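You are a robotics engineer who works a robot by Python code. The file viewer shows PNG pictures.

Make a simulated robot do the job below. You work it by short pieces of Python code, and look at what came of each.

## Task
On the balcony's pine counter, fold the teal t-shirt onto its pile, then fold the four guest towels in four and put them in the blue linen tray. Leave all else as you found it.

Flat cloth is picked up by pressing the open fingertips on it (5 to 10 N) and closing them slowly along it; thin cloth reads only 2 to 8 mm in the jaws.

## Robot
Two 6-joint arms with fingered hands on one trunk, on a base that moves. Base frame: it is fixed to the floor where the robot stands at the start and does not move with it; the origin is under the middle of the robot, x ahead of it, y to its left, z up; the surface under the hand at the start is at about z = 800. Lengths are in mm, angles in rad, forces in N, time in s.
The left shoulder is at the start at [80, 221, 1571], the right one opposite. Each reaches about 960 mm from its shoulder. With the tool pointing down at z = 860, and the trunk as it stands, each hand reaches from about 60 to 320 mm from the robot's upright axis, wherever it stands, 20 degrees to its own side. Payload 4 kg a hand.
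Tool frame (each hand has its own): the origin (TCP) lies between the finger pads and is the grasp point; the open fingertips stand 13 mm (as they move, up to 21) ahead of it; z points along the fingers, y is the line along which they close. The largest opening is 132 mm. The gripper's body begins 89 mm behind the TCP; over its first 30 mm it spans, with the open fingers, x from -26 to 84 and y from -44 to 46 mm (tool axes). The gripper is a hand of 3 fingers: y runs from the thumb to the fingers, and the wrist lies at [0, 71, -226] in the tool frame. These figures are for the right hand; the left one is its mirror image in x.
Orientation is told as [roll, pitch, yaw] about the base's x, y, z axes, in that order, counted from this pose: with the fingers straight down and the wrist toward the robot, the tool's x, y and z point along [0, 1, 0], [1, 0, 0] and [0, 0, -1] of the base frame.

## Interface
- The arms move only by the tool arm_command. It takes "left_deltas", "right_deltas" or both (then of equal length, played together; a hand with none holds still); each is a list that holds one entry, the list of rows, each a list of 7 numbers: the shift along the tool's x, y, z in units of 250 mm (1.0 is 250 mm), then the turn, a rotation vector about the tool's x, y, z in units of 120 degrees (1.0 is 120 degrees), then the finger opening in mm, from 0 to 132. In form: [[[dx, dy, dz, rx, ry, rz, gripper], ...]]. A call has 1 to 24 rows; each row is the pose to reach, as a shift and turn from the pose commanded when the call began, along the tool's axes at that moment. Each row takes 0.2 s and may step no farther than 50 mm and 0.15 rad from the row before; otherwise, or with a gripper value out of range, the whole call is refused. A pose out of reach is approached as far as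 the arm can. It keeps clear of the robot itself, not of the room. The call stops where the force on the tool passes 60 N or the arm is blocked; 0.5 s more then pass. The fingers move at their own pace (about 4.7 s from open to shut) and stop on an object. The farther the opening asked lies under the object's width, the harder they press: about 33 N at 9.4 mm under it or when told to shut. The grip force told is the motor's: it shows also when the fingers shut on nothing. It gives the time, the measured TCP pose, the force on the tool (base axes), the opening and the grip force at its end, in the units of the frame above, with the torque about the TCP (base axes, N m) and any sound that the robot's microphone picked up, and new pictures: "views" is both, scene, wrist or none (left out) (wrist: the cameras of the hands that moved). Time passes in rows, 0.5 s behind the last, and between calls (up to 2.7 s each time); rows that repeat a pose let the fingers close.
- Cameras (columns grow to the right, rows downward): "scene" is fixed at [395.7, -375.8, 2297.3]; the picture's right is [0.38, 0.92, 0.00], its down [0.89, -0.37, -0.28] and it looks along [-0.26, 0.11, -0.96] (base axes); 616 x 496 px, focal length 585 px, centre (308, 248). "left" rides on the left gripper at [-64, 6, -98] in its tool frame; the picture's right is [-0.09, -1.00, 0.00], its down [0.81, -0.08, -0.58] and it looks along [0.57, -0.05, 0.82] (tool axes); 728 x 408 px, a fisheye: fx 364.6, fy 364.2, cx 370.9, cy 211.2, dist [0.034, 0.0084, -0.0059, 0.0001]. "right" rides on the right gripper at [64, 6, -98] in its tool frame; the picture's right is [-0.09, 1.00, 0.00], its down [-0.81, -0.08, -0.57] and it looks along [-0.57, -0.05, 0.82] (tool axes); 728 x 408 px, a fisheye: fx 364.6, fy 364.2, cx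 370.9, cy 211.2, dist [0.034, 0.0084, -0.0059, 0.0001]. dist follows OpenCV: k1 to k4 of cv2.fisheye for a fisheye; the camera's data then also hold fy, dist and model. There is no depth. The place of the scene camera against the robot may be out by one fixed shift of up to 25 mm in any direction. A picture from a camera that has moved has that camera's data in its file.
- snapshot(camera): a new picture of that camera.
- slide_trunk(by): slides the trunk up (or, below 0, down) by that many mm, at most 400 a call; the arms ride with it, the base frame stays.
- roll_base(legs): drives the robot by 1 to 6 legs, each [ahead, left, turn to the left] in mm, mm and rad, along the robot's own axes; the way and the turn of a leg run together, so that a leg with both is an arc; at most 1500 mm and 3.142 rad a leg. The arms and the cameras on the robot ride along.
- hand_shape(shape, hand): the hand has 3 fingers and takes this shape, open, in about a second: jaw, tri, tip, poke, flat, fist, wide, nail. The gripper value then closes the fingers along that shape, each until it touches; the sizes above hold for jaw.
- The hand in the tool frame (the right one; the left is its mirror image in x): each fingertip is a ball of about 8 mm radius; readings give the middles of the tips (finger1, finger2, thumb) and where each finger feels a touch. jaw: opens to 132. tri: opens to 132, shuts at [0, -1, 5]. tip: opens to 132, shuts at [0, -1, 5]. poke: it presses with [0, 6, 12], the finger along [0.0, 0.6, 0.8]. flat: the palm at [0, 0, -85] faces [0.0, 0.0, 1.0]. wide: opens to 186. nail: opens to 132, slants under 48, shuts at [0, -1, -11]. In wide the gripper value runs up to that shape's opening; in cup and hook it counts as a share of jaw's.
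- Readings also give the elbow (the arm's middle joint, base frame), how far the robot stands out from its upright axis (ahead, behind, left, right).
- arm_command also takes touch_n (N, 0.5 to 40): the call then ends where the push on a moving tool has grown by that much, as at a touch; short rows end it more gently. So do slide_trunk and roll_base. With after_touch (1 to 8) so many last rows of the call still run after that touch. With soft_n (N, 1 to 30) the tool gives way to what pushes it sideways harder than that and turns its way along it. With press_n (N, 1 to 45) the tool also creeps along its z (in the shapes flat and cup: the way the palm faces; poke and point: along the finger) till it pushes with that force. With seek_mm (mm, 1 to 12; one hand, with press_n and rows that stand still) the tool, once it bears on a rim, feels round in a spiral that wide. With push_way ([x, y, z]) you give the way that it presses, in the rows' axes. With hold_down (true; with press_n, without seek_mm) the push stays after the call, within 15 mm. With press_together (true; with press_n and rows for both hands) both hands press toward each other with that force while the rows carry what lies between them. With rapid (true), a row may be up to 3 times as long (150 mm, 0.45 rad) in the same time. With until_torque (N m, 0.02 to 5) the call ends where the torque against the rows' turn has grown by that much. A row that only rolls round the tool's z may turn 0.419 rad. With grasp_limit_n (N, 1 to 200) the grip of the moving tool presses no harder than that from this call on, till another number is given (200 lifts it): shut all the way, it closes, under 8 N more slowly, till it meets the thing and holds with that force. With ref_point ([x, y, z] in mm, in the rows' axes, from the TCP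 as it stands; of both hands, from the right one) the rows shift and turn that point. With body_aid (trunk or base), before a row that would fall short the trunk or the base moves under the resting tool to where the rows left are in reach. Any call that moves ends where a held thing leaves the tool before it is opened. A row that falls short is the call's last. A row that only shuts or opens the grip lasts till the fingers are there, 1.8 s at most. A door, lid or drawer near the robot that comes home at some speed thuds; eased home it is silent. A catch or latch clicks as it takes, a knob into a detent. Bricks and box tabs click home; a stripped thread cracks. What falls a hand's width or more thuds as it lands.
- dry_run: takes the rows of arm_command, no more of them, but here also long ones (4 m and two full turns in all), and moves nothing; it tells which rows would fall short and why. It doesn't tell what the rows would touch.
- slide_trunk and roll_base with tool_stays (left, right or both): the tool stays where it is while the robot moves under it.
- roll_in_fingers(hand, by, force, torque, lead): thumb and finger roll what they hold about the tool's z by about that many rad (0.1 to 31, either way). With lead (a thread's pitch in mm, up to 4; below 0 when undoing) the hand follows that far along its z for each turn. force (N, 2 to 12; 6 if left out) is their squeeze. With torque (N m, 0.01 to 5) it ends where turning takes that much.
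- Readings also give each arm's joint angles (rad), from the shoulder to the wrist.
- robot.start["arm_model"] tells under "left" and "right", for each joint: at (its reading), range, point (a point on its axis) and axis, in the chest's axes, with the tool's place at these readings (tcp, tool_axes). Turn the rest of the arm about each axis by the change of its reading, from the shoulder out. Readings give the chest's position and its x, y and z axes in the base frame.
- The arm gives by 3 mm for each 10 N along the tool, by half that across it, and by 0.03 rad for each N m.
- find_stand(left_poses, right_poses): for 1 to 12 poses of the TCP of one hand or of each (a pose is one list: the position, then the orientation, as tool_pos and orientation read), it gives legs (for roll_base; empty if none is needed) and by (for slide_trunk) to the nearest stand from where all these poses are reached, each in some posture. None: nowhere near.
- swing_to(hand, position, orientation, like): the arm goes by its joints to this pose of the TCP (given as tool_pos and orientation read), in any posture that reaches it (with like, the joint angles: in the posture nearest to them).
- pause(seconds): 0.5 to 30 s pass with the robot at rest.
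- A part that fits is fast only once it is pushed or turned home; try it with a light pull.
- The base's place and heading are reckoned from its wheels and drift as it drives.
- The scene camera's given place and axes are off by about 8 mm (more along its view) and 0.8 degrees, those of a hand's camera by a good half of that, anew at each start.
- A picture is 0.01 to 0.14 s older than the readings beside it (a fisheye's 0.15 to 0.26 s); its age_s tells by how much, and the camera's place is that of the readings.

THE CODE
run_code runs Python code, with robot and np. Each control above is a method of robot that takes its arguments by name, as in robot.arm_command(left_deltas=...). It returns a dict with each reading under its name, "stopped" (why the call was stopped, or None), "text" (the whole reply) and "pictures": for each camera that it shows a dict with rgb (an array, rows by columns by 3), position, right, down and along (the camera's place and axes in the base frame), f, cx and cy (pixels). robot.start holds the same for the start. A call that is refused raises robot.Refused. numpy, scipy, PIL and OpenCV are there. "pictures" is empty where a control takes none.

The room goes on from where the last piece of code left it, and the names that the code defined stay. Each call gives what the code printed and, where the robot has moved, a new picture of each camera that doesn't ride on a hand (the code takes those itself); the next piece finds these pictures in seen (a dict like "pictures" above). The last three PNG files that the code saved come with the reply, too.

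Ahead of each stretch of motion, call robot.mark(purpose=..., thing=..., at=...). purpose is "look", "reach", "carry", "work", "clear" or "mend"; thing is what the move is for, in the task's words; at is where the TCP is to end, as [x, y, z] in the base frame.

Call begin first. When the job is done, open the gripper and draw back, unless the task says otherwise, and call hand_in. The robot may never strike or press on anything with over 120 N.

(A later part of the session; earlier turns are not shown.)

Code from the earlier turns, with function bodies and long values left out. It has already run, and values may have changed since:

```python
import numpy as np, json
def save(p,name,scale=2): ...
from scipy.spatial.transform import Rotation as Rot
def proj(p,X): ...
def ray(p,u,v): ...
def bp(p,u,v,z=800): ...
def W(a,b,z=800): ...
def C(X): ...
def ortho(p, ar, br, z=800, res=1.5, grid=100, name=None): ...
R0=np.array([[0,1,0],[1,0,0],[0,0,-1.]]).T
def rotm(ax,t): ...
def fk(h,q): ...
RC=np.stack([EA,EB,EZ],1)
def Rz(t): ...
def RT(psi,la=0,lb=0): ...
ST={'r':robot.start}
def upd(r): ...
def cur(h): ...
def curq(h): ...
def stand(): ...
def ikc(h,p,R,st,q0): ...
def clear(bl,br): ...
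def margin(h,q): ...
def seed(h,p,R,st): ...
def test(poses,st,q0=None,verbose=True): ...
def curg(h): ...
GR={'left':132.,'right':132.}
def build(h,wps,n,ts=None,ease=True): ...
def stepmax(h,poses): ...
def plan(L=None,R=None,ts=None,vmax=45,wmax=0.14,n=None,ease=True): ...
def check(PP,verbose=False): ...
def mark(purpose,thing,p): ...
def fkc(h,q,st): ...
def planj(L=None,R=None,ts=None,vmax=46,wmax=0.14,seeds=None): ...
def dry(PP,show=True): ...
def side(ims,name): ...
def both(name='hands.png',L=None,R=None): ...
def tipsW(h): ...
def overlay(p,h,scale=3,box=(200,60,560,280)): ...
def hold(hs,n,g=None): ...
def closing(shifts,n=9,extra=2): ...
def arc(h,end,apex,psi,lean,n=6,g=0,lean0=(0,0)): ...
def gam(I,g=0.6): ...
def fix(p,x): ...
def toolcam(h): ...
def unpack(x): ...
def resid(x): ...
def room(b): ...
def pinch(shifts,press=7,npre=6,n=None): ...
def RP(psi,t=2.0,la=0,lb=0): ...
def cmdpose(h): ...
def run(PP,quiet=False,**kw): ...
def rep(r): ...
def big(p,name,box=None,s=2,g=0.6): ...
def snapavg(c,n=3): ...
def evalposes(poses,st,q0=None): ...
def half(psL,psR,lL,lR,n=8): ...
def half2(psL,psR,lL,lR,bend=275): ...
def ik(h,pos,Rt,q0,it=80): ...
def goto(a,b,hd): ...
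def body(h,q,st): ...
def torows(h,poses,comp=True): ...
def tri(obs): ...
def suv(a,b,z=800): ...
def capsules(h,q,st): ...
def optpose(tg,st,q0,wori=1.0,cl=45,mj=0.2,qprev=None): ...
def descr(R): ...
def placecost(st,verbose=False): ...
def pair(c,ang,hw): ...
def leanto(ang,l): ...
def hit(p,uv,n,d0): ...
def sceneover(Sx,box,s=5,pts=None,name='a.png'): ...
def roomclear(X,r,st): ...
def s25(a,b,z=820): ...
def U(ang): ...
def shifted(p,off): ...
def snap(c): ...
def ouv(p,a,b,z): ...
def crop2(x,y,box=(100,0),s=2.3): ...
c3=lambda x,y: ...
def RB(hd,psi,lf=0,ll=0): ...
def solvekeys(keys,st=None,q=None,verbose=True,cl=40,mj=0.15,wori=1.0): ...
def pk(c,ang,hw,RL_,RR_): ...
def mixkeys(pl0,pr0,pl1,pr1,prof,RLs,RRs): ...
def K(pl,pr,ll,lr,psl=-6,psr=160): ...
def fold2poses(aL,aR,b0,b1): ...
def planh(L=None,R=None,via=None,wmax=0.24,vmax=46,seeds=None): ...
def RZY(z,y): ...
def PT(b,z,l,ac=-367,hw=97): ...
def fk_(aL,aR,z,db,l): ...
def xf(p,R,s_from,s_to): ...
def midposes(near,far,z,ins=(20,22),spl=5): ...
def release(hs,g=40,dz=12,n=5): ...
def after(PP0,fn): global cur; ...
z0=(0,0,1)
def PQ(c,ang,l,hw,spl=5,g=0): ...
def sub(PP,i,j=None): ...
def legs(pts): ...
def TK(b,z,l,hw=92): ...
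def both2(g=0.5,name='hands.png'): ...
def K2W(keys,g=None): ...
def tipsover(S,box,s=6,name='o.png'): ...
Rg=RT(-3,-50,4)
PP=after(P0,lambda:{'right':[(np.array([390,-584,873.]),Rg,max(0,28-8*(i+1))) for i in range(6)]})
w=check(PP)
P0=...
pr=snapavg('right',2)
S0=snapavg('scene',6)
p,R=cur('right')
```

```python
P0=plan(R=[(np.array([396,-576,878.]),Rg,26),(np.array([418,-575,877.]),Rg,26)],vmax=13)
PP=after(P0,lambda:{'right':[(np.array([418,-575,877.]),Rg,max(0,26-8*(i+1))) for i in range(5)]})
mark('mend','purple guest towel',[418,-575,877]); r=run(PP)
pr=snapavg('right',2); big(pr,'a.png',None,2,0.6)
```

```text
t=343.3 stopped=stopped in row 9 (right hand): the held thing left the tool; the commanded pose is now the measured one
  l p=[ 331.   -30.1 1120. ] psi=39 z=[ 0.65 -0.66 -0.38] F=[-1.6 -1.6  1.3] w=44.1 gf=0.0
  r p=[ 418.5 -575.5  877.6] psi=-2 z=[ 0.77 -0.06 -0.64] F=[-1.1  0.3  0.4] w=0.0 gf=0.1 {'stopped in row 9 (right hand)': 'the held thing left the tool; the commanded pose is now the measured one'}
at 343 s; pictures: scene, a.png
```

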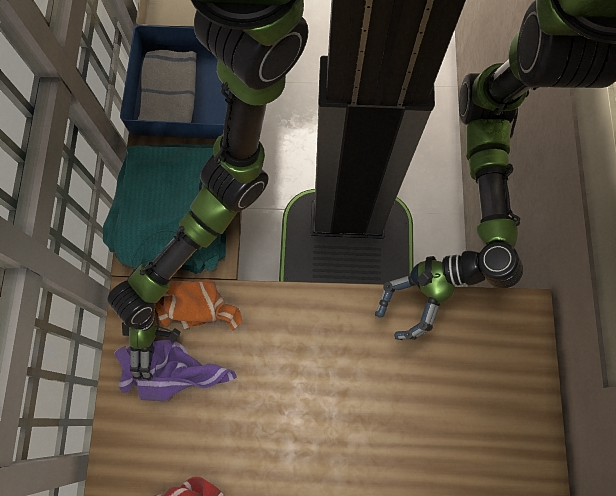

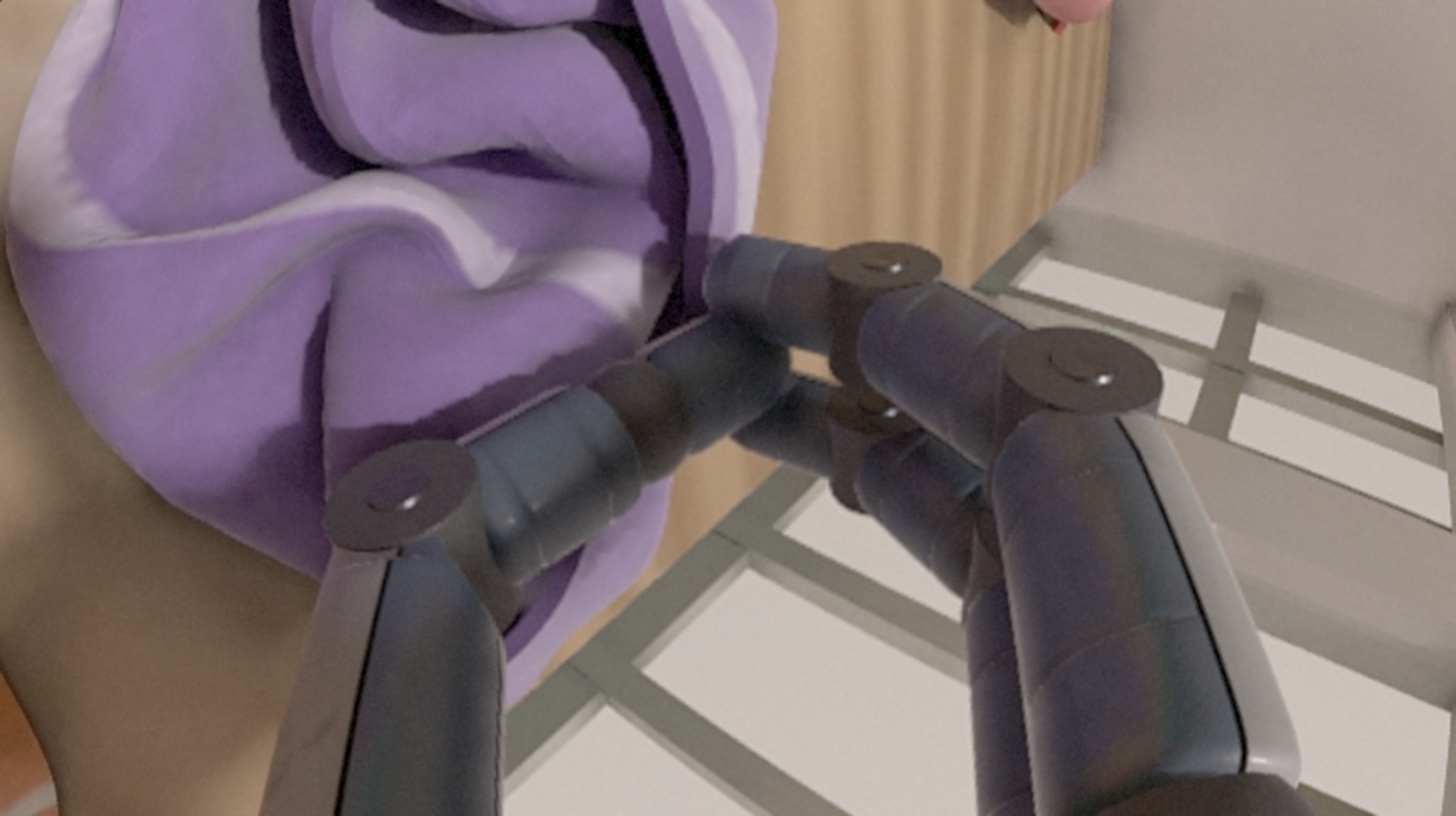

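```python
S0=snapavg('scene',8); ortho(S0,(300,520),(-700,-340),855,0.3,20).save('o.png')
for a in (425,435,445): print(a,'edge',hit(pr,(697/2,200/2),(1,0,0),a),hit(pr,(680/2,100/2),(1,0,0),a),hit(pr,(645/2,10/2),(1,0,0),a))
pl=snapavg('left',3); big(pl,'a.png',None,2,0.6)
```

```text
425 edge [ 425. -554.  865.] [ 425. -537.  865.] [ 425. -523.  860.]
435 edge [ 435. -559.  855.] [ 435. -540.  855.] [ 435. -524.  850.]
445 edge [ 445. -564.  845.] [ 445. -543.  844.] [ 445. -525.  839.]
at 343 s; pictures: o.png, a.png
```

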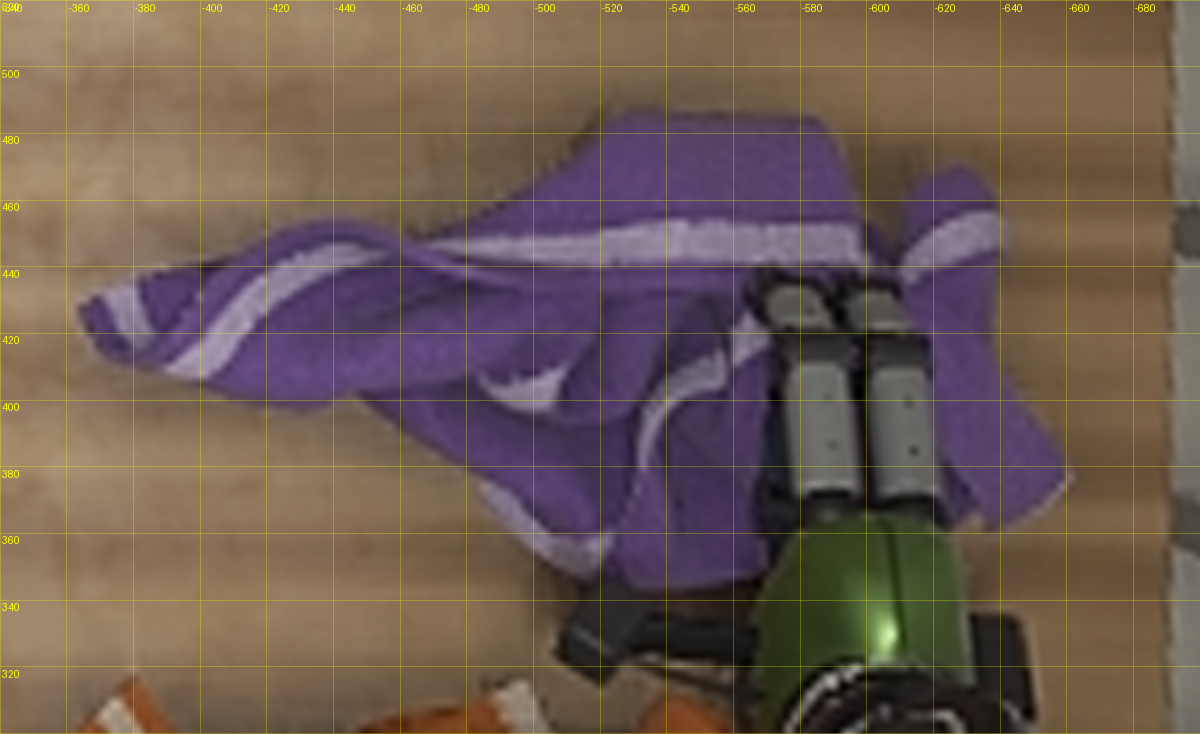

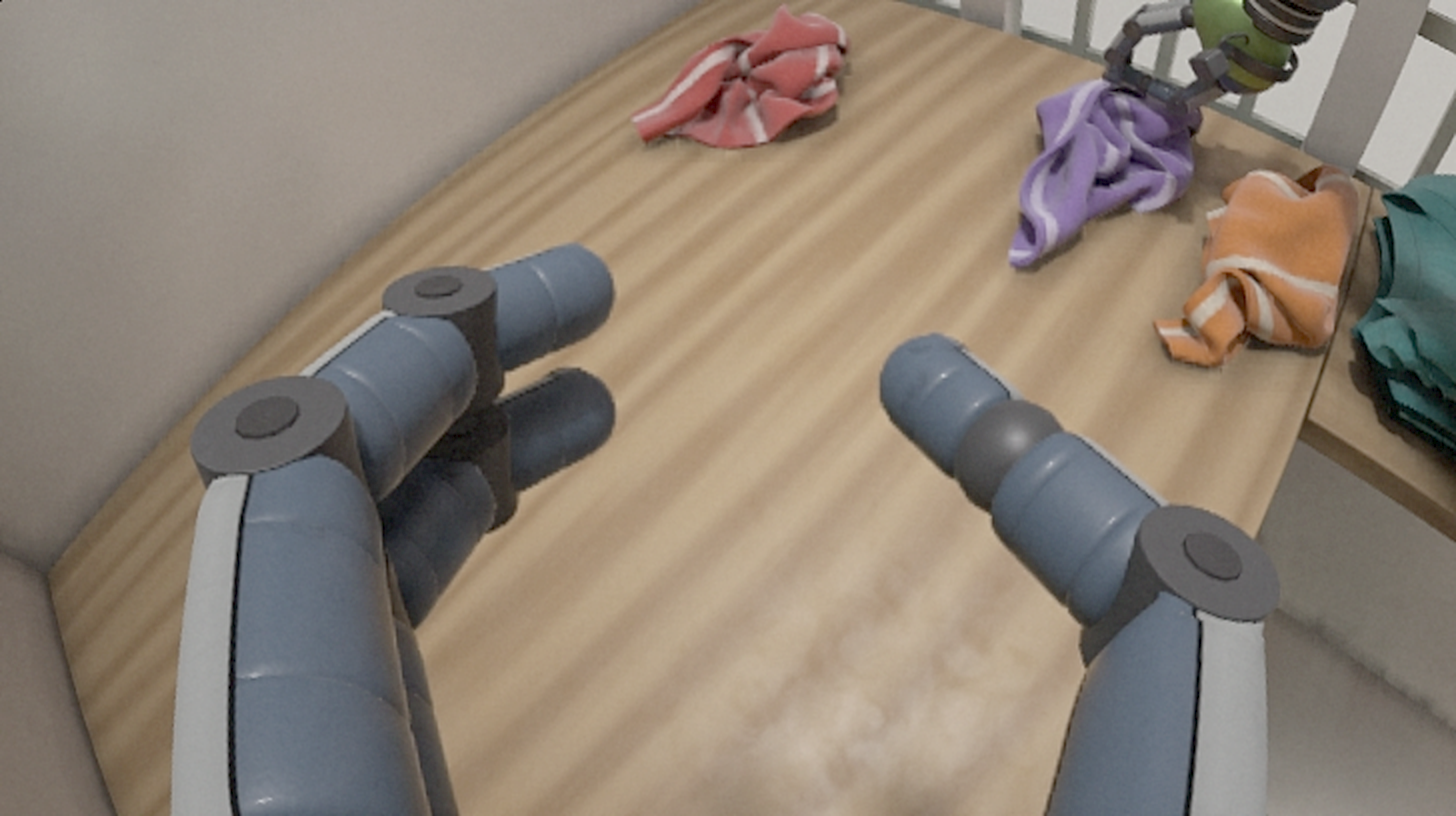

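```python
print(tri([(S0,ouv(S0,418,-565,855)),(pr,(615/2,283/2))]), tri([(S0,ouv(S0,400,-540,855)),(pr,(420/2,195/2))]))
print('band stripe',hit(pr,(735/2,150/2),(1,0,0),447),hit(pr,(757/2,200/2),(1,0,0),460),hit(pr,(757/2,200/2),(1,0,0),470))
big(pl,'a.png',(490,20,620,140),8,0.6)
```

```text
(array([ 417.2, -567.7,  849.3]), [1.2, 1.2]) (array([ 397.7, -547.2,  823.7]), [0.5, 0.5])
band stripe [ 447. -553.  855.] [ 460. -570.  848.] [ 470. -575.  839.]
at 343 s; pictures: a.png
```

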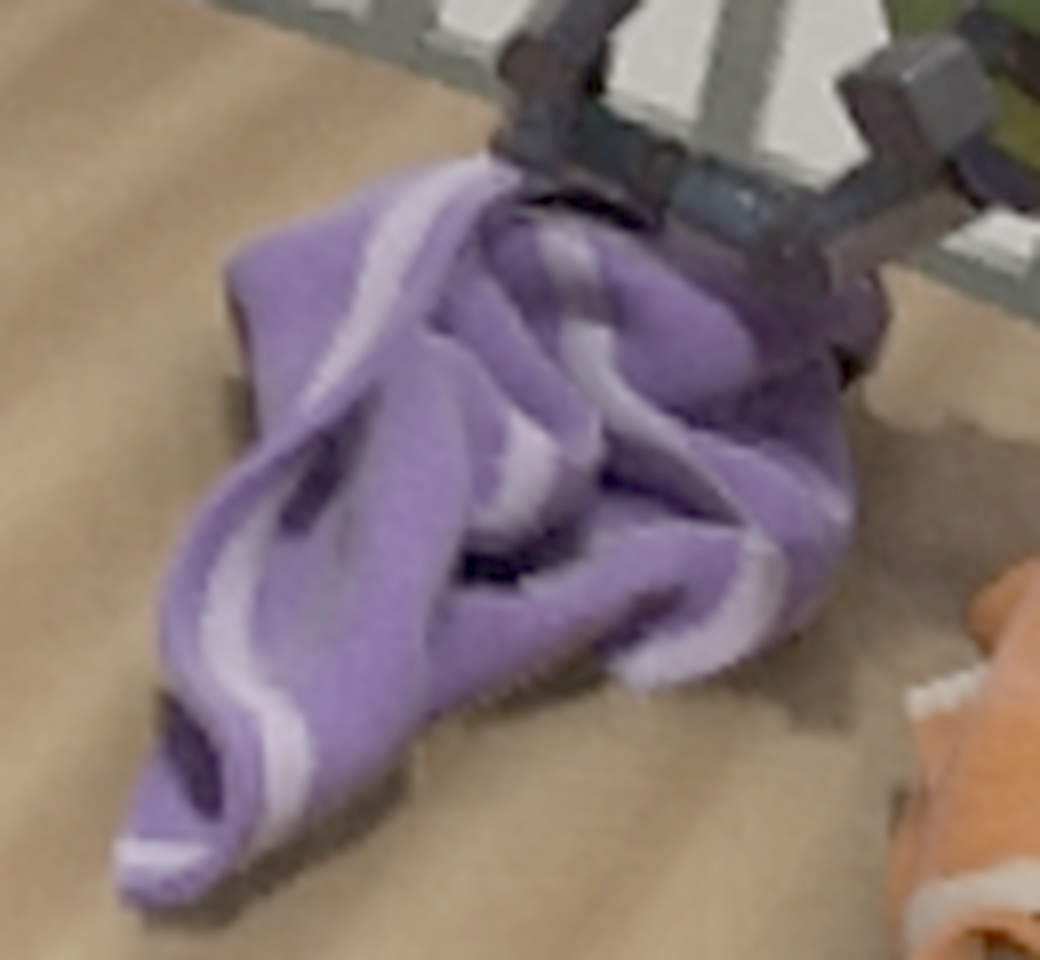

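```python
def tf(T,F,b,psi=0,lb=3):
    T=np.array(T,float);F=np.array(F,float); d=F-T; l=np.degrees(np.arctan2(d[1],d[0])); R=RT(psi,-l,lb); m=(T+F)/2
    return (np.array([m[0],b,m[1]])-4.5*R[:,2],R,max(0,np.linalg.norm(d)-17))
GR['right']=0
bb=-578
s0=tf((392,849),(465,850),bb)
P0=plan(R=[(s0[0]+[-4,0,30],RT(0,-14,3),s0[2]),(s0[0]+[0,0,22],s0[1],s0[2]),s0],ts=np.array([6,9,12.]),n=12,ease=False)
Ts=np.array([(392,849),(392,849),(393,849),(395,851),(398,857)]);Fs=np.array([(465,850),(446,858),(427,865),(413,867),(408,866)])
u=np.linspace(0,4,12)[1:]; rows=[tf([np.interp(x,range(5),Ts[:,i]) for i in (0,1)],[np.interp(x,range(5),Fs[:,i]) for i in (0,1)],bb) for x in u]
CL={'right':rows+[(rows[-1][0],rows[-1][1],0)]*2}
print([(r_[0].round().tolist(),descr(r_[1])[1],round(r_[2])) for r_ in rows]); check(P0)
mark('mend','purple guest towel',s0[0]); r=run(P0)
pr=snapavg('right',2); big(pr,'a.png',None,2,0.6)
```

```text
[([425.0, -578.0, 855.0], -3, 49), ([421.0, -578.0, 857.0], -7, 43), ([417.0, -578.0, 858.0], -10, 36), ([414.0, -578.0, 859.0], -15, 30), ([410.0, -578.0, 861.0], -21, 23), ([407.0, -578.0, 861.0], -27, 18), ([404.0, -578.0, 862.0], -32, 13), ([402.0, -578.0, 862.0], -39, 8), ([401.0, -578.0, 863.0], -42, 4), ([400.0, -578.0, 864.0], -42, 0), ([400.0, -578.0, 865.0], -42, 0)]
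rows 12 {'e': 28.93, 'clr': 311.12, 'm': 0.17, 'L': 215.0, 'B': 420.0, 'W': 66.0, 'Z': 119.0, 'dq': 0.33} {'right': array([ 0.5,  0.6,  0.4, -0.4, -1.6, -0.4])}
t=345.8 stopped=None
  l p=[ 331.1  -30.1 1120. ] psi=39 z=[ 0.65 -0.66 -0.38] F=[-1.7 -2.1  1.9] w=44.1 gf=0.0
  r p=[ 425.6 -576.9  882.3] psi=0 z=[ 0.11 -0.06 -0.99] F=[-0.5 -0.4  0.6] w=55.5 gf=0.1 {'right hand out of reach, approached as far as the arm can': 'row 9 (row 9: the arm is stretched; short by 7.0 mm and 0.087 rad)'}
at 346 s; pictures: scene, a.png
```

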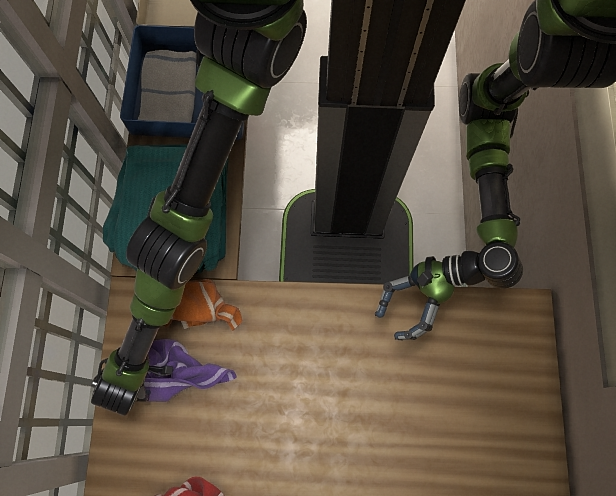

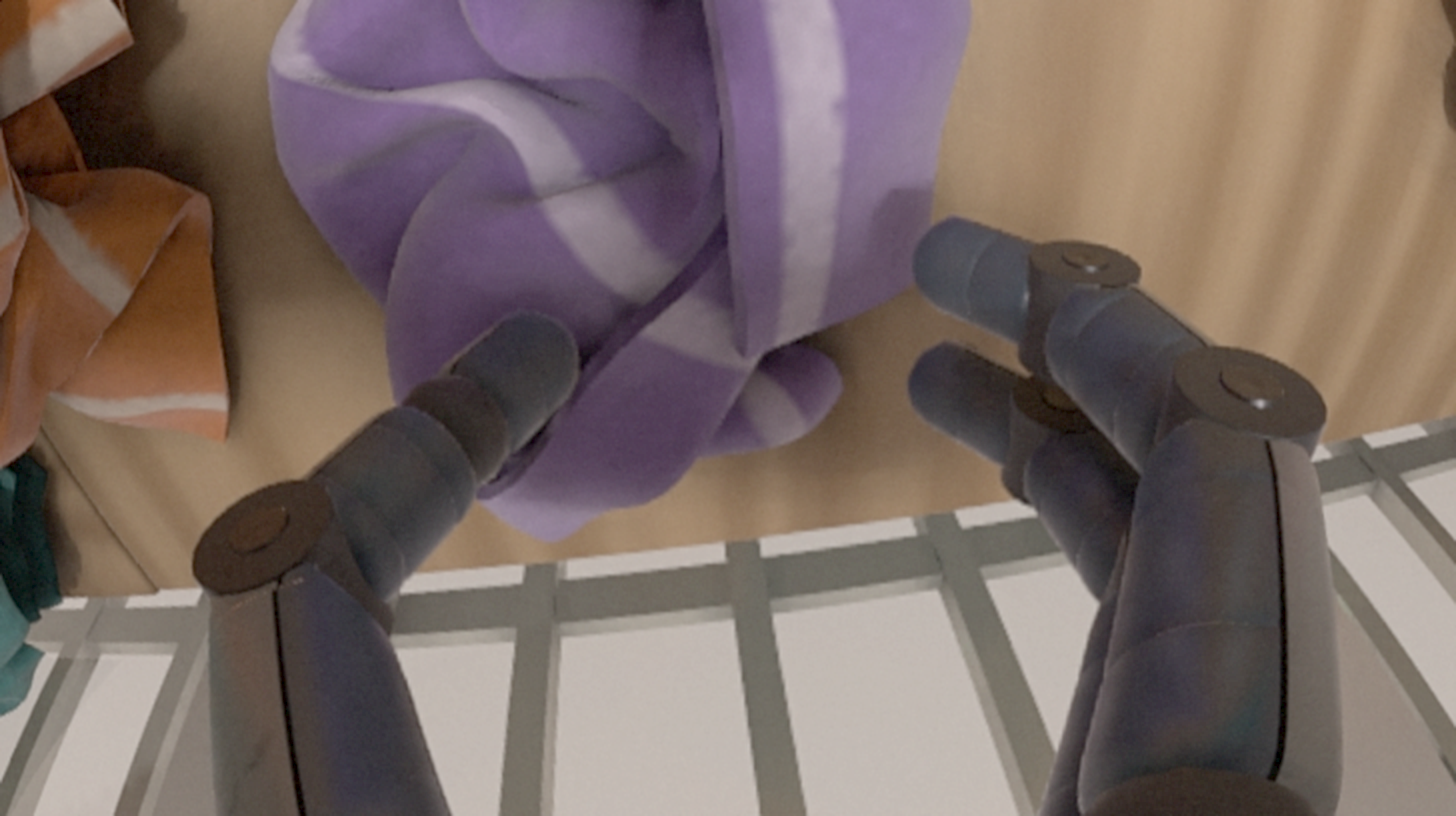

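```python
print('corner',tri([(S0,ouv(S0,433,-599,855)),(pr,(745/2,355/2))]),'stripe end',tri([(S0,ouv(S0,447,-598,855)),(pr,(800/2,338/2))]),'far',tri([(S0,ouv(S0,484,-586,855)),(pr,(925/2,280/2))]))
print('L2 edge',[hit(pr,(u/2,v/2),z0,851).tolist() for u,v in ((500,485),(585,385),(650,312),(722,228))])
print('band edge',[hit(pr,(u/2,v/2),(1,0,0),a).tolist() for u,v,a in ((735,280,433),(730,200,433),(722,100,433))],'stripe',[hit(pr,(u/2,v/2),(1,0,0),a).tolist() for u,v,a in ((808,260,447),(812,150,447))])
print(cur('right')[0],descr(cur('right')[1]),GR)
```

```text
corner (array([ 430. , -604.2,  839.7]), [2.3, 2.3]) stripe end (array([ 444. , -605.9,  831.8]), [2.3, 2.3]) far (array([ 481.1, -600.3,  815.5]), [3.8, 3.8])
L2 edge [[365.0, -626.0, 851.0], [392.0, -600.0, 851.0], [409.0, -585.0, 851.0], [425.0, -568.0, 851.0]]
band edge [[433.0, -633.0, 747.0], [433.0, -597.0, 761.0], [433.0, -563.0, 767.0]] stripe [[447.0, -592.0, 820.0], [447.0, -561.0, 831.0]]
[ 425.56700015 -576.91533034  882.3       ] (0, -6, 3) {'left': 44, 'right': np.float64(56.00684899377592)}
at 346 s; pictures: none, as the robot has not moved
```

```python
bb=-576
Ts=np.array([(393,845),(393,846),(394,847),(396,850),(399,856)]);Fs=np.array([(466,836),(447,848),(428,859),(414,865),(409,865)])
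u=np.linspace(0,4,14); rows=[tf([np.interp(x,range(5),Ts[:,i]) for i in (0,1)],[np.interp(x,range(5),Fs[:,i]) for i in (0,1)],bb) for x in u]
st=stand(); print(rows[0][0],descr(rows[0][1]))
for dz in (-30,-45,-60,-80): print(dz,evalposes([{'right':(r_[0],r_[1])} for r_ in rows[::3]],(st[0],st[1],st[2],st[3]+dz),{'right':curq('right')}))
```

```text
[ 430.05037378 -575.76507851  844.9600337 ] (0, 7, 3)
-30 {'e': 37.39, 'm': 0.17, 'clr': 1000000000.0, 'L': 661.0, 'B': 432.0, 'W': 78.0, 'Z': 107.0}
-45 {'e': 31.0, 'm': 0.17, 'clr': 1000000000.0, 'L': 661.0, 'B': 406.0, 'W': 65.0, 'Z': 107.0}
-60 {'e': 24.81, 'm': 0.25, 'clr': 1000000000.0, 'L': 661.0, 'B': 416.0, 'W': 78.0, 'Z': 107.0}
-80 {'e': 16.74, 'm': 0.18, 'clr': 1000000000.0, 'L': 661.0, 'B': 407.0, 'W': 78.0, 'Z': 107.0}
at 346 s; pictures: none, as the robot has not moved
```

```python
w=evalposes([{'right':(r_[0],r_[1])} for r_ in rows[::3]],(st[0],st[1],st[2],st[3]-140),{'right':curq('right')}); print(w)
if w['e']<2:
    mark('mend','purple guest towel',rows[0][0]); r=upd(robot.slide_trunk(by=-140,tool_stays='right')); rep(r)
    P0=plan(R=[rows[0]],vmax=14); P0['right']+=rows[1:]+[(rows[-1][0],rows[-1][1],0)]*2
    w=check(P0)
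    if w['e']<2 and w['W']>25 and dry(P0,False):
        run(P0); pr=snapavg('right',2); big(pr,'a.png',None,2,0.6)
```

```text
{'e': 13.6, 'm': 0.0, 'clr': 1000000000.0, 'L': 661.0, 'B': 386.0, 'W': 78.0, 'Z': 107.0}
at 346 s; pictures: none, as the robot has not moved
```

```python
Ts=np.array([(391,835),(392,839),(393,844),(395,849),(398,855)]);Fs=np.array([(457,839),(441,850),(426,859),(413,864),(408,864)])
u=np.linspace(0,4,13); rows=[tf([np.interp(x,range(5),Ts[:,i]) for i in (0,1)],[np.interp(x,range(5),Fs[:,i]) for i in (0,1)],bb,lb=5) for x in u]
print(rows[0][0],descr(rows[0][1]),rows[0][2])
for dz in (-35,-50,-65,-80,-100): print(dz,evalposes([{'right':(r_[0],r_[1])} for r_ in rows[::3]],(st[0],st[1],st[2],st[3]+dz),{'right':curq('right')}))
```

```text
[ 423.7281177  -575.60803875  841.47464483] (0, -3, 5) 49.12110101926616
-35 {'e': 7.88, 'm': 0.37, 'clr': 1000000000.0, 'L': 661.0, 'B': 443.0, 'W': 87.0, 'Z': 105.0}
-50 {'e': 0.3, 'm': 0.24, 'clr': 1000000000.0, 'L': 661.0, 'B': 434.0, 'W': 86.0, 'Z': 105.0}
-65 {'e': 0.29, 'm': 0.28, 'clr': 1000000000.0, 'L': 661.0, 'B': 433.0, 'W': 86.0, 'Z': 105.0}
-80 {'e': 0.29, 'm': 0.23, 'clr': 1000000000.0, 'L': 661.0, 'B': 433.0, 'W': 86.0, 'Z': 105.0}
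-100 {'e': 0.28, 'm': 0.14, 'clr': 1000000000.0, 'L': 661.0, 'B': 433.0, 'W': 86.0, 'Z': 105.0}
at 346 s; pictures: none, as the robot has not moved
```

```python
mark('mend','purple guest towel',rows[0][0]); r=upd(robot.slide_trunk(by=-70,tool_stays='right')); rep(r)
P0=plan(R=[rows[0]],vmax=14); P0['right']+=rows[1:]+[(rows[-1][0],rows[-1][1],0)]*2
w=check(P0)
if w['e']<2 and w['W']>25 and dry(P0,False):
    run(P0); pr=snapavg('right',2); big(pr,'a.png',None,2,0.6)
```

```text
t=346.7 stopped=None
  l p=[ 331.7  -30.5 1114.1] psi=39 z=[ 0.65 -0.66 -0.38] F=[-1.5 -2.1  1.6] w=44.1 gf=0.1
  r p=[ 427.1 -577.1  881.1] psi=0 z=[ 0.11 -0.06 -0.99] F=[-0.3 -0.5  0.5] w=55.5 gf=0.0 {'right hand out of reach, approached as far as the arm can': 'row 1'}
rows 18 {'e': 26.46, 'clr': 307.53, 'm': 0.2, 'L': 216.0, 'B': 443.0, 'W': 81.0, 'Z': 105.0, 'dq': 0.29} {'right': array([ 0.7,  0.1,  1.1, -0. , -1.2, -0.7])}
at 347 s; pictures: scene
```

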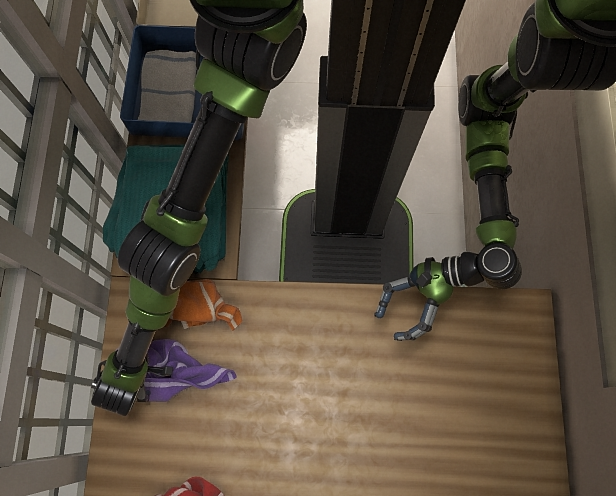

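```python
print(ST['r']['text'][:1500]); print(stand())
r=robot.dry_run(right_deltas=[[[0,0,0,0,0,0,56]]]); print(r['text'][:600]); p,R=cur('right'); print([(RC@(p+R@np.array(t))).round() for t in ST['r']['right_fingertips']])
```

```text
time_s: 346.7
left_tool_pos: [290.3, -163.3, 1114.1]
left_orientation: [-1.169, -0.244, 0.26]
left_force: [-2.2, -1.3, 1.6]
left_moment: [0.33, -0.08, 0.36]
left_grip_width: 44.1
left_finger_force: 0.1
left_shape: jaw
left_fingertips: [[-12.0, 29.9, 4.8], [12.0, 29.4, 4.5], [-0.5, -31.0, 3.4]]
left_joint angles: [0.028, -0.438, 0.0, 2.096, 1.11, -1.593, 0.15]
left_elbow: [-33.0, 191.0, 1223.0]
right_tool_pos: [154.2, -701.2, 881.1]
right_orientation: [-0.056, -0.11, -0.414]
right_force: [-0.5, -0.3, 0.5]
right_moment: [0.05, -0.09, -0.04]
right_grip_width: 55.5
right_finger_force: 0.0
right_shape: jaw
right_fingertips: [[12.3, 35.8, 6.0], [-12.0, 35.4, 5.3], [0.1, -37.4, 3.6]]
right_joint angles: [0.518, 0.843, 0.0, 0.042, -0.34, -1.391, -0.38]
right_elbow: [64.0, -509.0, 1358.0]
right hand out of reach, approached as far as the arm can: row 1
trunk travel left (down, up): [-830.0, 10.0]
robot x, y, heading: [-86.9, -27.0, -0.446]
stands out: [620.0, 290.0, 290.0, 550.0]
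chest position: [-85.4, -25.7, 1580.7]
chest axes: [[0.9014, -0.4329, -0.0011], [0.4329, 0.9014, 0.0005], [0.0007, -0.0009, 1.0]]
(np.float64(-67.46194590390027), np.float64(-58.33125967145948), np.float64(-1.4539176628347144), np.float64(1580.7))
every row is in reach
right fingertips at the last pose, as now bent (base frame): [[192.0, -705.0, 879.0], [182.0, -726.0, 881.0], [120.0, -686.0, 874.0]]
[array([ 192., -705.,  878.]), array([ 182., -727.,  880.]), array([ 120., -686.,  873.])]
at 347 s; pictures: scene
```

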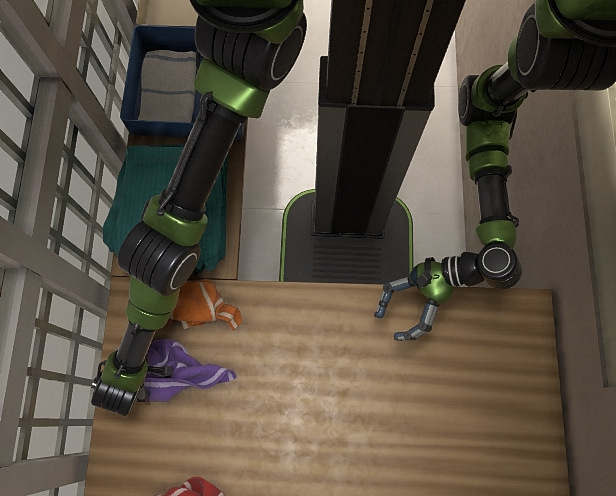

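```python
P0=plan(R=[(rows[0][0]+[0,0,70],rows[0][1],rows[0][2])],n=3)
if dry(P0,True):
    run(P0); r=upd(robot.slide_trunk(by=-70)); rep(r)
    pr=snapavg('right',2); big(pr,'b.png',None,2,0.6)
    P0={'right':rows[1:]+[(rows[-1][0],rows[-1][1],0)]*2}
    w=check(P0); print(stepmax('right',P0['right']))
```

```text
dry: right hand would fall short: row 1, 2, 3 (row 1: joint 3 at its end (1 is at the shoulder); short by 6.0 mm and 0.017 rad; another posture of the arm reaches the last pose; with body_aid the robot looks for a place from which the rows are in reach)
right fingertips at the last pose, as now bent (base frame): [[189.0, -702.0, 907.0], [179.0, -724.0, 910.0], [118.0, -683.0, 906.0]]
at 347 s; pictures: scene
```

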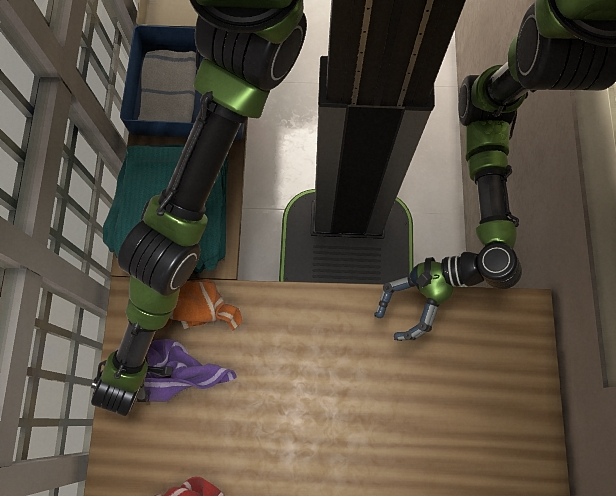

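```python
def orient(R): return [float(x) for x in Rot.from_matrix(RC@R@R0.T).as_euler('xyz')]
tp=rows[0][0]+[0,0,70]; qn,e=ikc('right',tp,rows[0][1],stand(),np.array([0.55,0.5,0,0.7,-0.3,-1.7,-0.4])); print(qn.round(2),e)
q0=curq('right'); print([fkc('right',q0+(qn-q0)*t,stand())[0].round().tolist() for t in np.linspace(0,1,6)])
if e<1:
    try:
        r=upd(robot.swing_to(hand='right',position=[float(x) for x in RC@tp],orientation=orient(rows[0][1]),like=[float(x) for x in qn])); rep(r); print(curq('right'))
    except robot.Refused as ex: print('refused',ex)
```

```text
[ 0.5   0.59  0.    0.65 -0.37 -1.76 -0.47] 0.054980448414118005
[[427.0, -576.0, 881.0], [430.0, -579.0, 884.0], [431.0, -580.0, 888.0], [430.0, -580.0, 894.0], [428.0, -579.0, 902.0], [424.0, -576.0, 912.0]]
t=348.4 stopped=None
  l p=[ 331.6  -30.  1114. ] psi=39 z=[ 0.65 -0.66 -0.38] F=[-1.6 -2.3  1.6] w=44.1 gf=0.0
  r p=[ 424. -576.  911.] psi=-0 z=[ 0.06 -0.09 -0.99] F=[-0.3  0.1  0.2] w=55.5 gf=0.0 
[ 0.497  0.585  0.     0.651 -0.374 -1.763 -0.463]
at 348 s; pictures: scene
```

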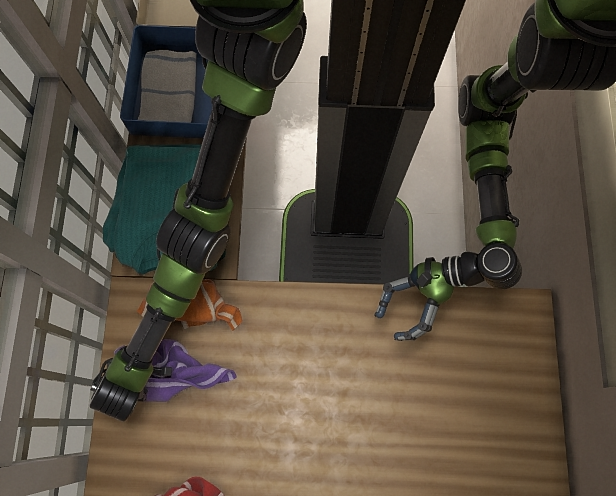

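```python
r=upd(robot.slide_trunk(by=-70)); rep(r)
pr=snapavg('right',2); big(pr,'b.png',None,2,0.6)
rows=[(a,b,min(c,55)) for a,b,c in rows]
P0={'right':rows[1:]+[(rows[-1][0],rows[-1][1],0)]*2}
w=check(P0); print(stepmax('right',P0['right']))
```

```text
t=350.0 stopped=None
  l p=[ 331.1  -30.2 1044.3] psi=39 z=[ 0.65 -0.66 -0.38] F=[-1.9 -1.6  1.8] w=44.1 gf=0.1
  r p=[ 423.6 -575.9  841.7] psi=-0 z=[ 0.06 -0.09 -0.99] F=[ 0.5 -0.1  2.4] w=55.2 gf=0.0 
rows 14 {'e': 0.06, 'clr': 302.66, 'm': 0.23, 'L': 216.0, 'B': 446.0, 'W': 86.0, 'Z': 105.0, 'dq': 0.12} {'right': array([ 0.7,  0.1,  1.4, -0. , -1.4, -0.7])}
[np.float64(3.703601432830212), np.float64(0.11679975380834551)]
at 350 s; pictures: scene, b.png
```

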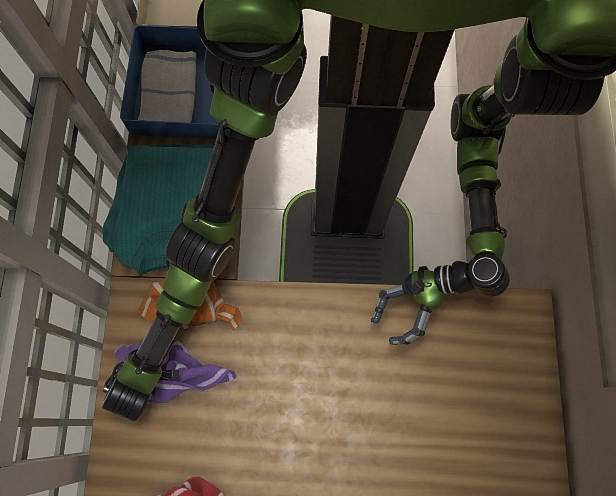

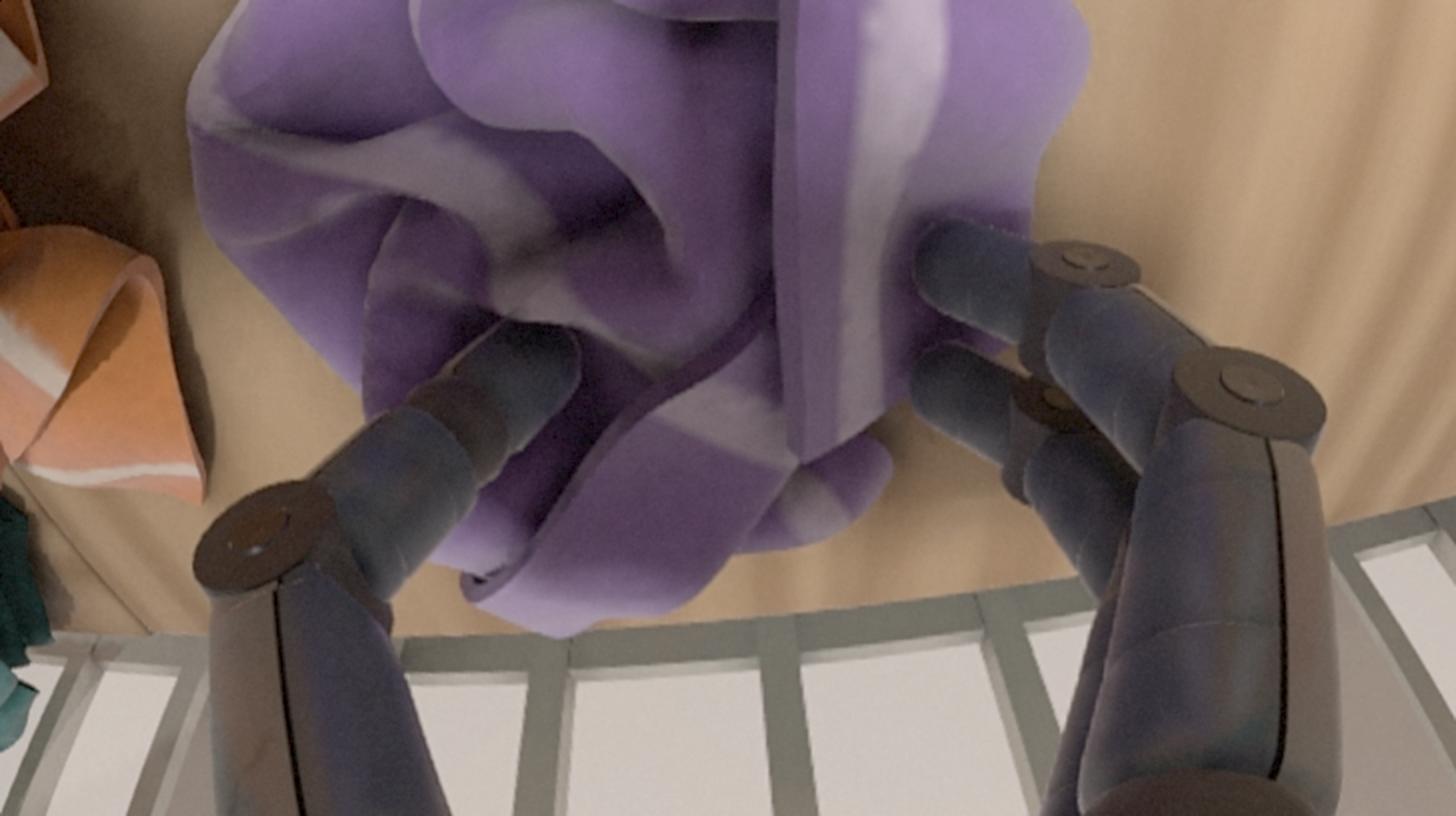

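```python
run(P0); pr=snapavg('right',2); big(pr,'a.png',None,2,0.6)
```

```text
t=353.3 stopped=None
  l p=[ 330.9  -30.2 1044.1] psi=39 z=[ 0.65 -0.66 -0.38] F=[-2.4 -1.7  1.3] w=44.1 gf=0.1
  r p=[ 399.8 -575.7  863.2] psi=2 z=[ 0.67 -0.08 -0.74] F=[-0.9  0.5  0. ] w=17.4 gf=33.2
at 353 s; pictures: scene, a.png
```

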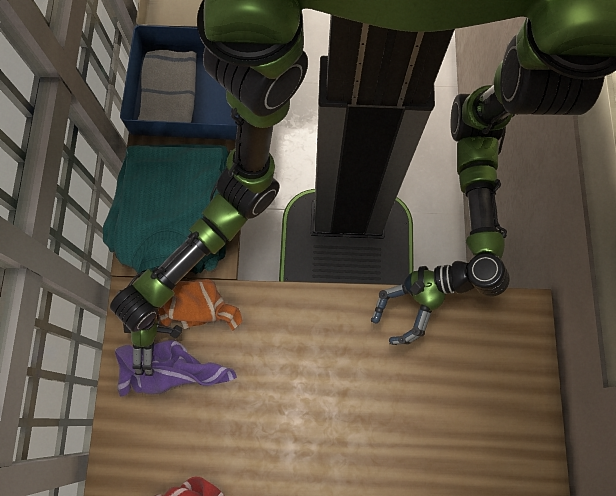

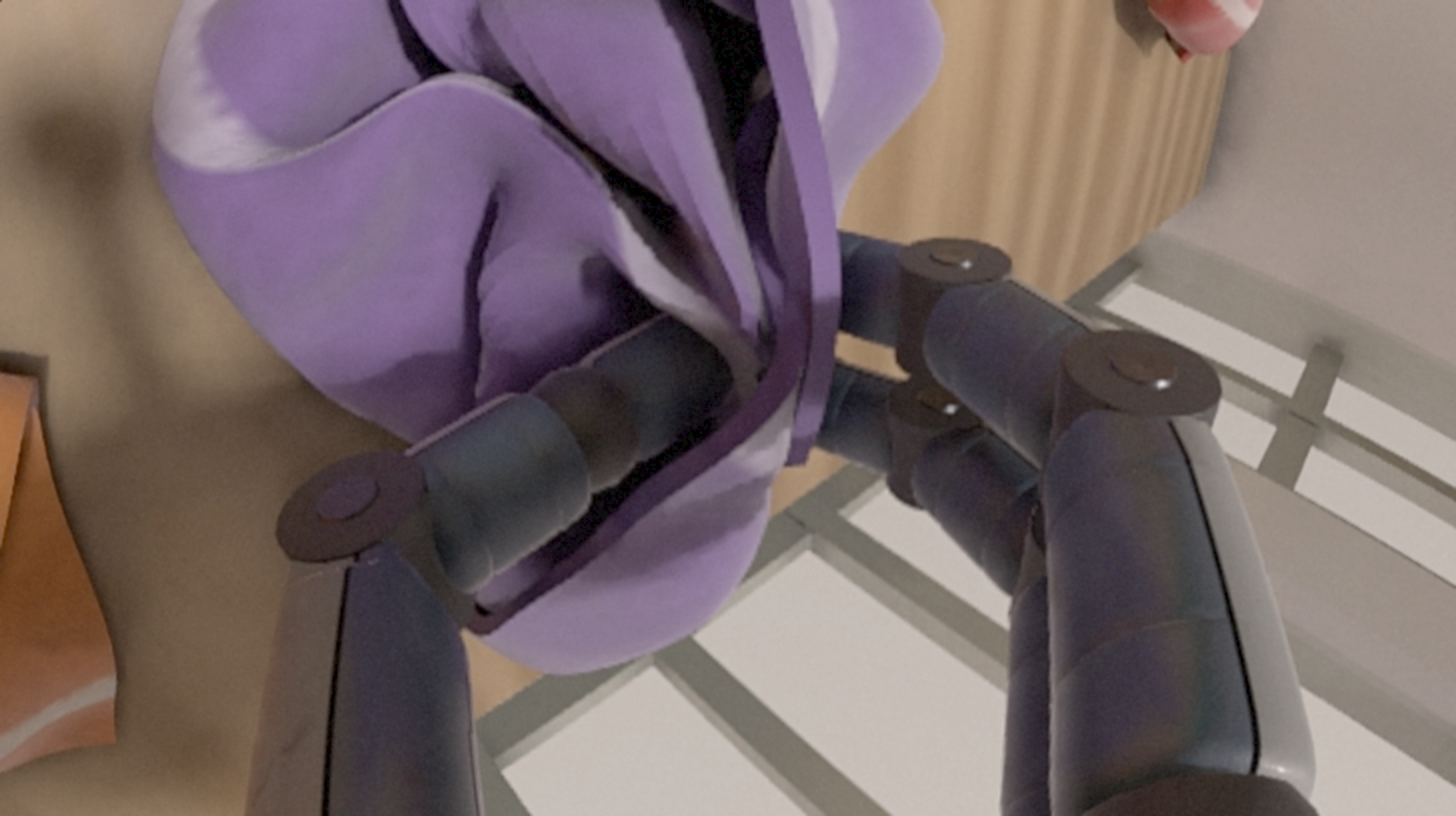

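```python
mark('carry','purple guest towel',[450,-200,1300])
r=upd(robot.slide_trunk(by=1586-stand()[3])); rep(r)
pL,RL=cur('left')
keys=[{'left':(pL,RL,44),'right':((420,-530,1060),RT(0,-45,3))},
      {'left':(pL,RL,44),'right':((445,-380,1200),RT(0,-55,0))},
      {'left':(pL,RL,44),'right':((455,-215,1300),RT(0,-68,0))}]
LW,q=solvekeys(keys)
PP=plan(R=LW['right'],vmax=42)
w=check(PP)
if w['e']<2 and w['clr']>25 and dry(PP,False):
    run(PP)
    S0=snapavg('scene',2); big(S0,'o.png',(230,300,430,460),5,0.8); pl=snapavg('left',2); big(pl,'a.png',None,2,0.7); pr=snapavg('right',2); big(pr,'b.png',None,2,0.7)
```

```text
t=354.8 stopped=None
  l p=[ 330.8  -29.7 1119.2] psi=39 z=[ 0.65 -0.66 -0.38] F=[-2.  -1.8  1.4] w=44.1 gf=0.2
  r p=[ 400.3 -575.5  937.9] psi=2 z=[ 0.67 -0.08 -0.74] F=[-1.1  0.5 -0.3] w=16.8 gf=33.2 
0 [('l', [331, -30, 1119], (30, -48, 48), [0.0, -0.4, 2.1, 1.1, -1.6, 0.2]), ('r', [420, -530, 1060], (0, -45, 3), [0.6, 0.0, 1.8, 0.0, -1.8, -0.6])] 297
5 [('l', [331, -30, 1119], (30, -48, 48), [0.0, -0.4, 2.1, 1.1, -1.6, 0.2]), ('r', [445, -380, 1200], (0, -60, 1), [0.3, -0.1, 2.3, 0.1, -1.9, -0.3])] 275
14 [('l', [331, -30, 1119], (30, -48, 48), [0.0, -0.4, 2.1, 1.1, -1.6, 0.2]), ('r', [456, -215, 1300], (-5, -74, 15), [-0.4, -0.1, 2.4, -0.4, -1.9, 0.3])] 162
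rows 22 {'e': 0.28, 'clr': 164.81, 'm': 0.12, 'L': 215.0, 'B': 509.0, 'W': 86.0, 'Z': 190.0, 'dq': 0.11} {'right': array([-0.4, -0.1,  2.4, -0.4, -1.9,  0.3])}
t=360.2 stopped=None
  l p=[ 330.8  -29.5 1119.7] psi=39 z=[ 0.65 -0.66 -0.38] F=[-2.4 -2.3  1.1] w=44.1 gf=0.0
  r p=[ 454.6 -214.4 1300.7] psi=13 z=[ 0.95 -0.19 -0.26] F=[-1.8 -0.1 -0.7] w=15.0 gf=32.6
at 363 s; pictures: scene, o.png, a.png, b.png
```

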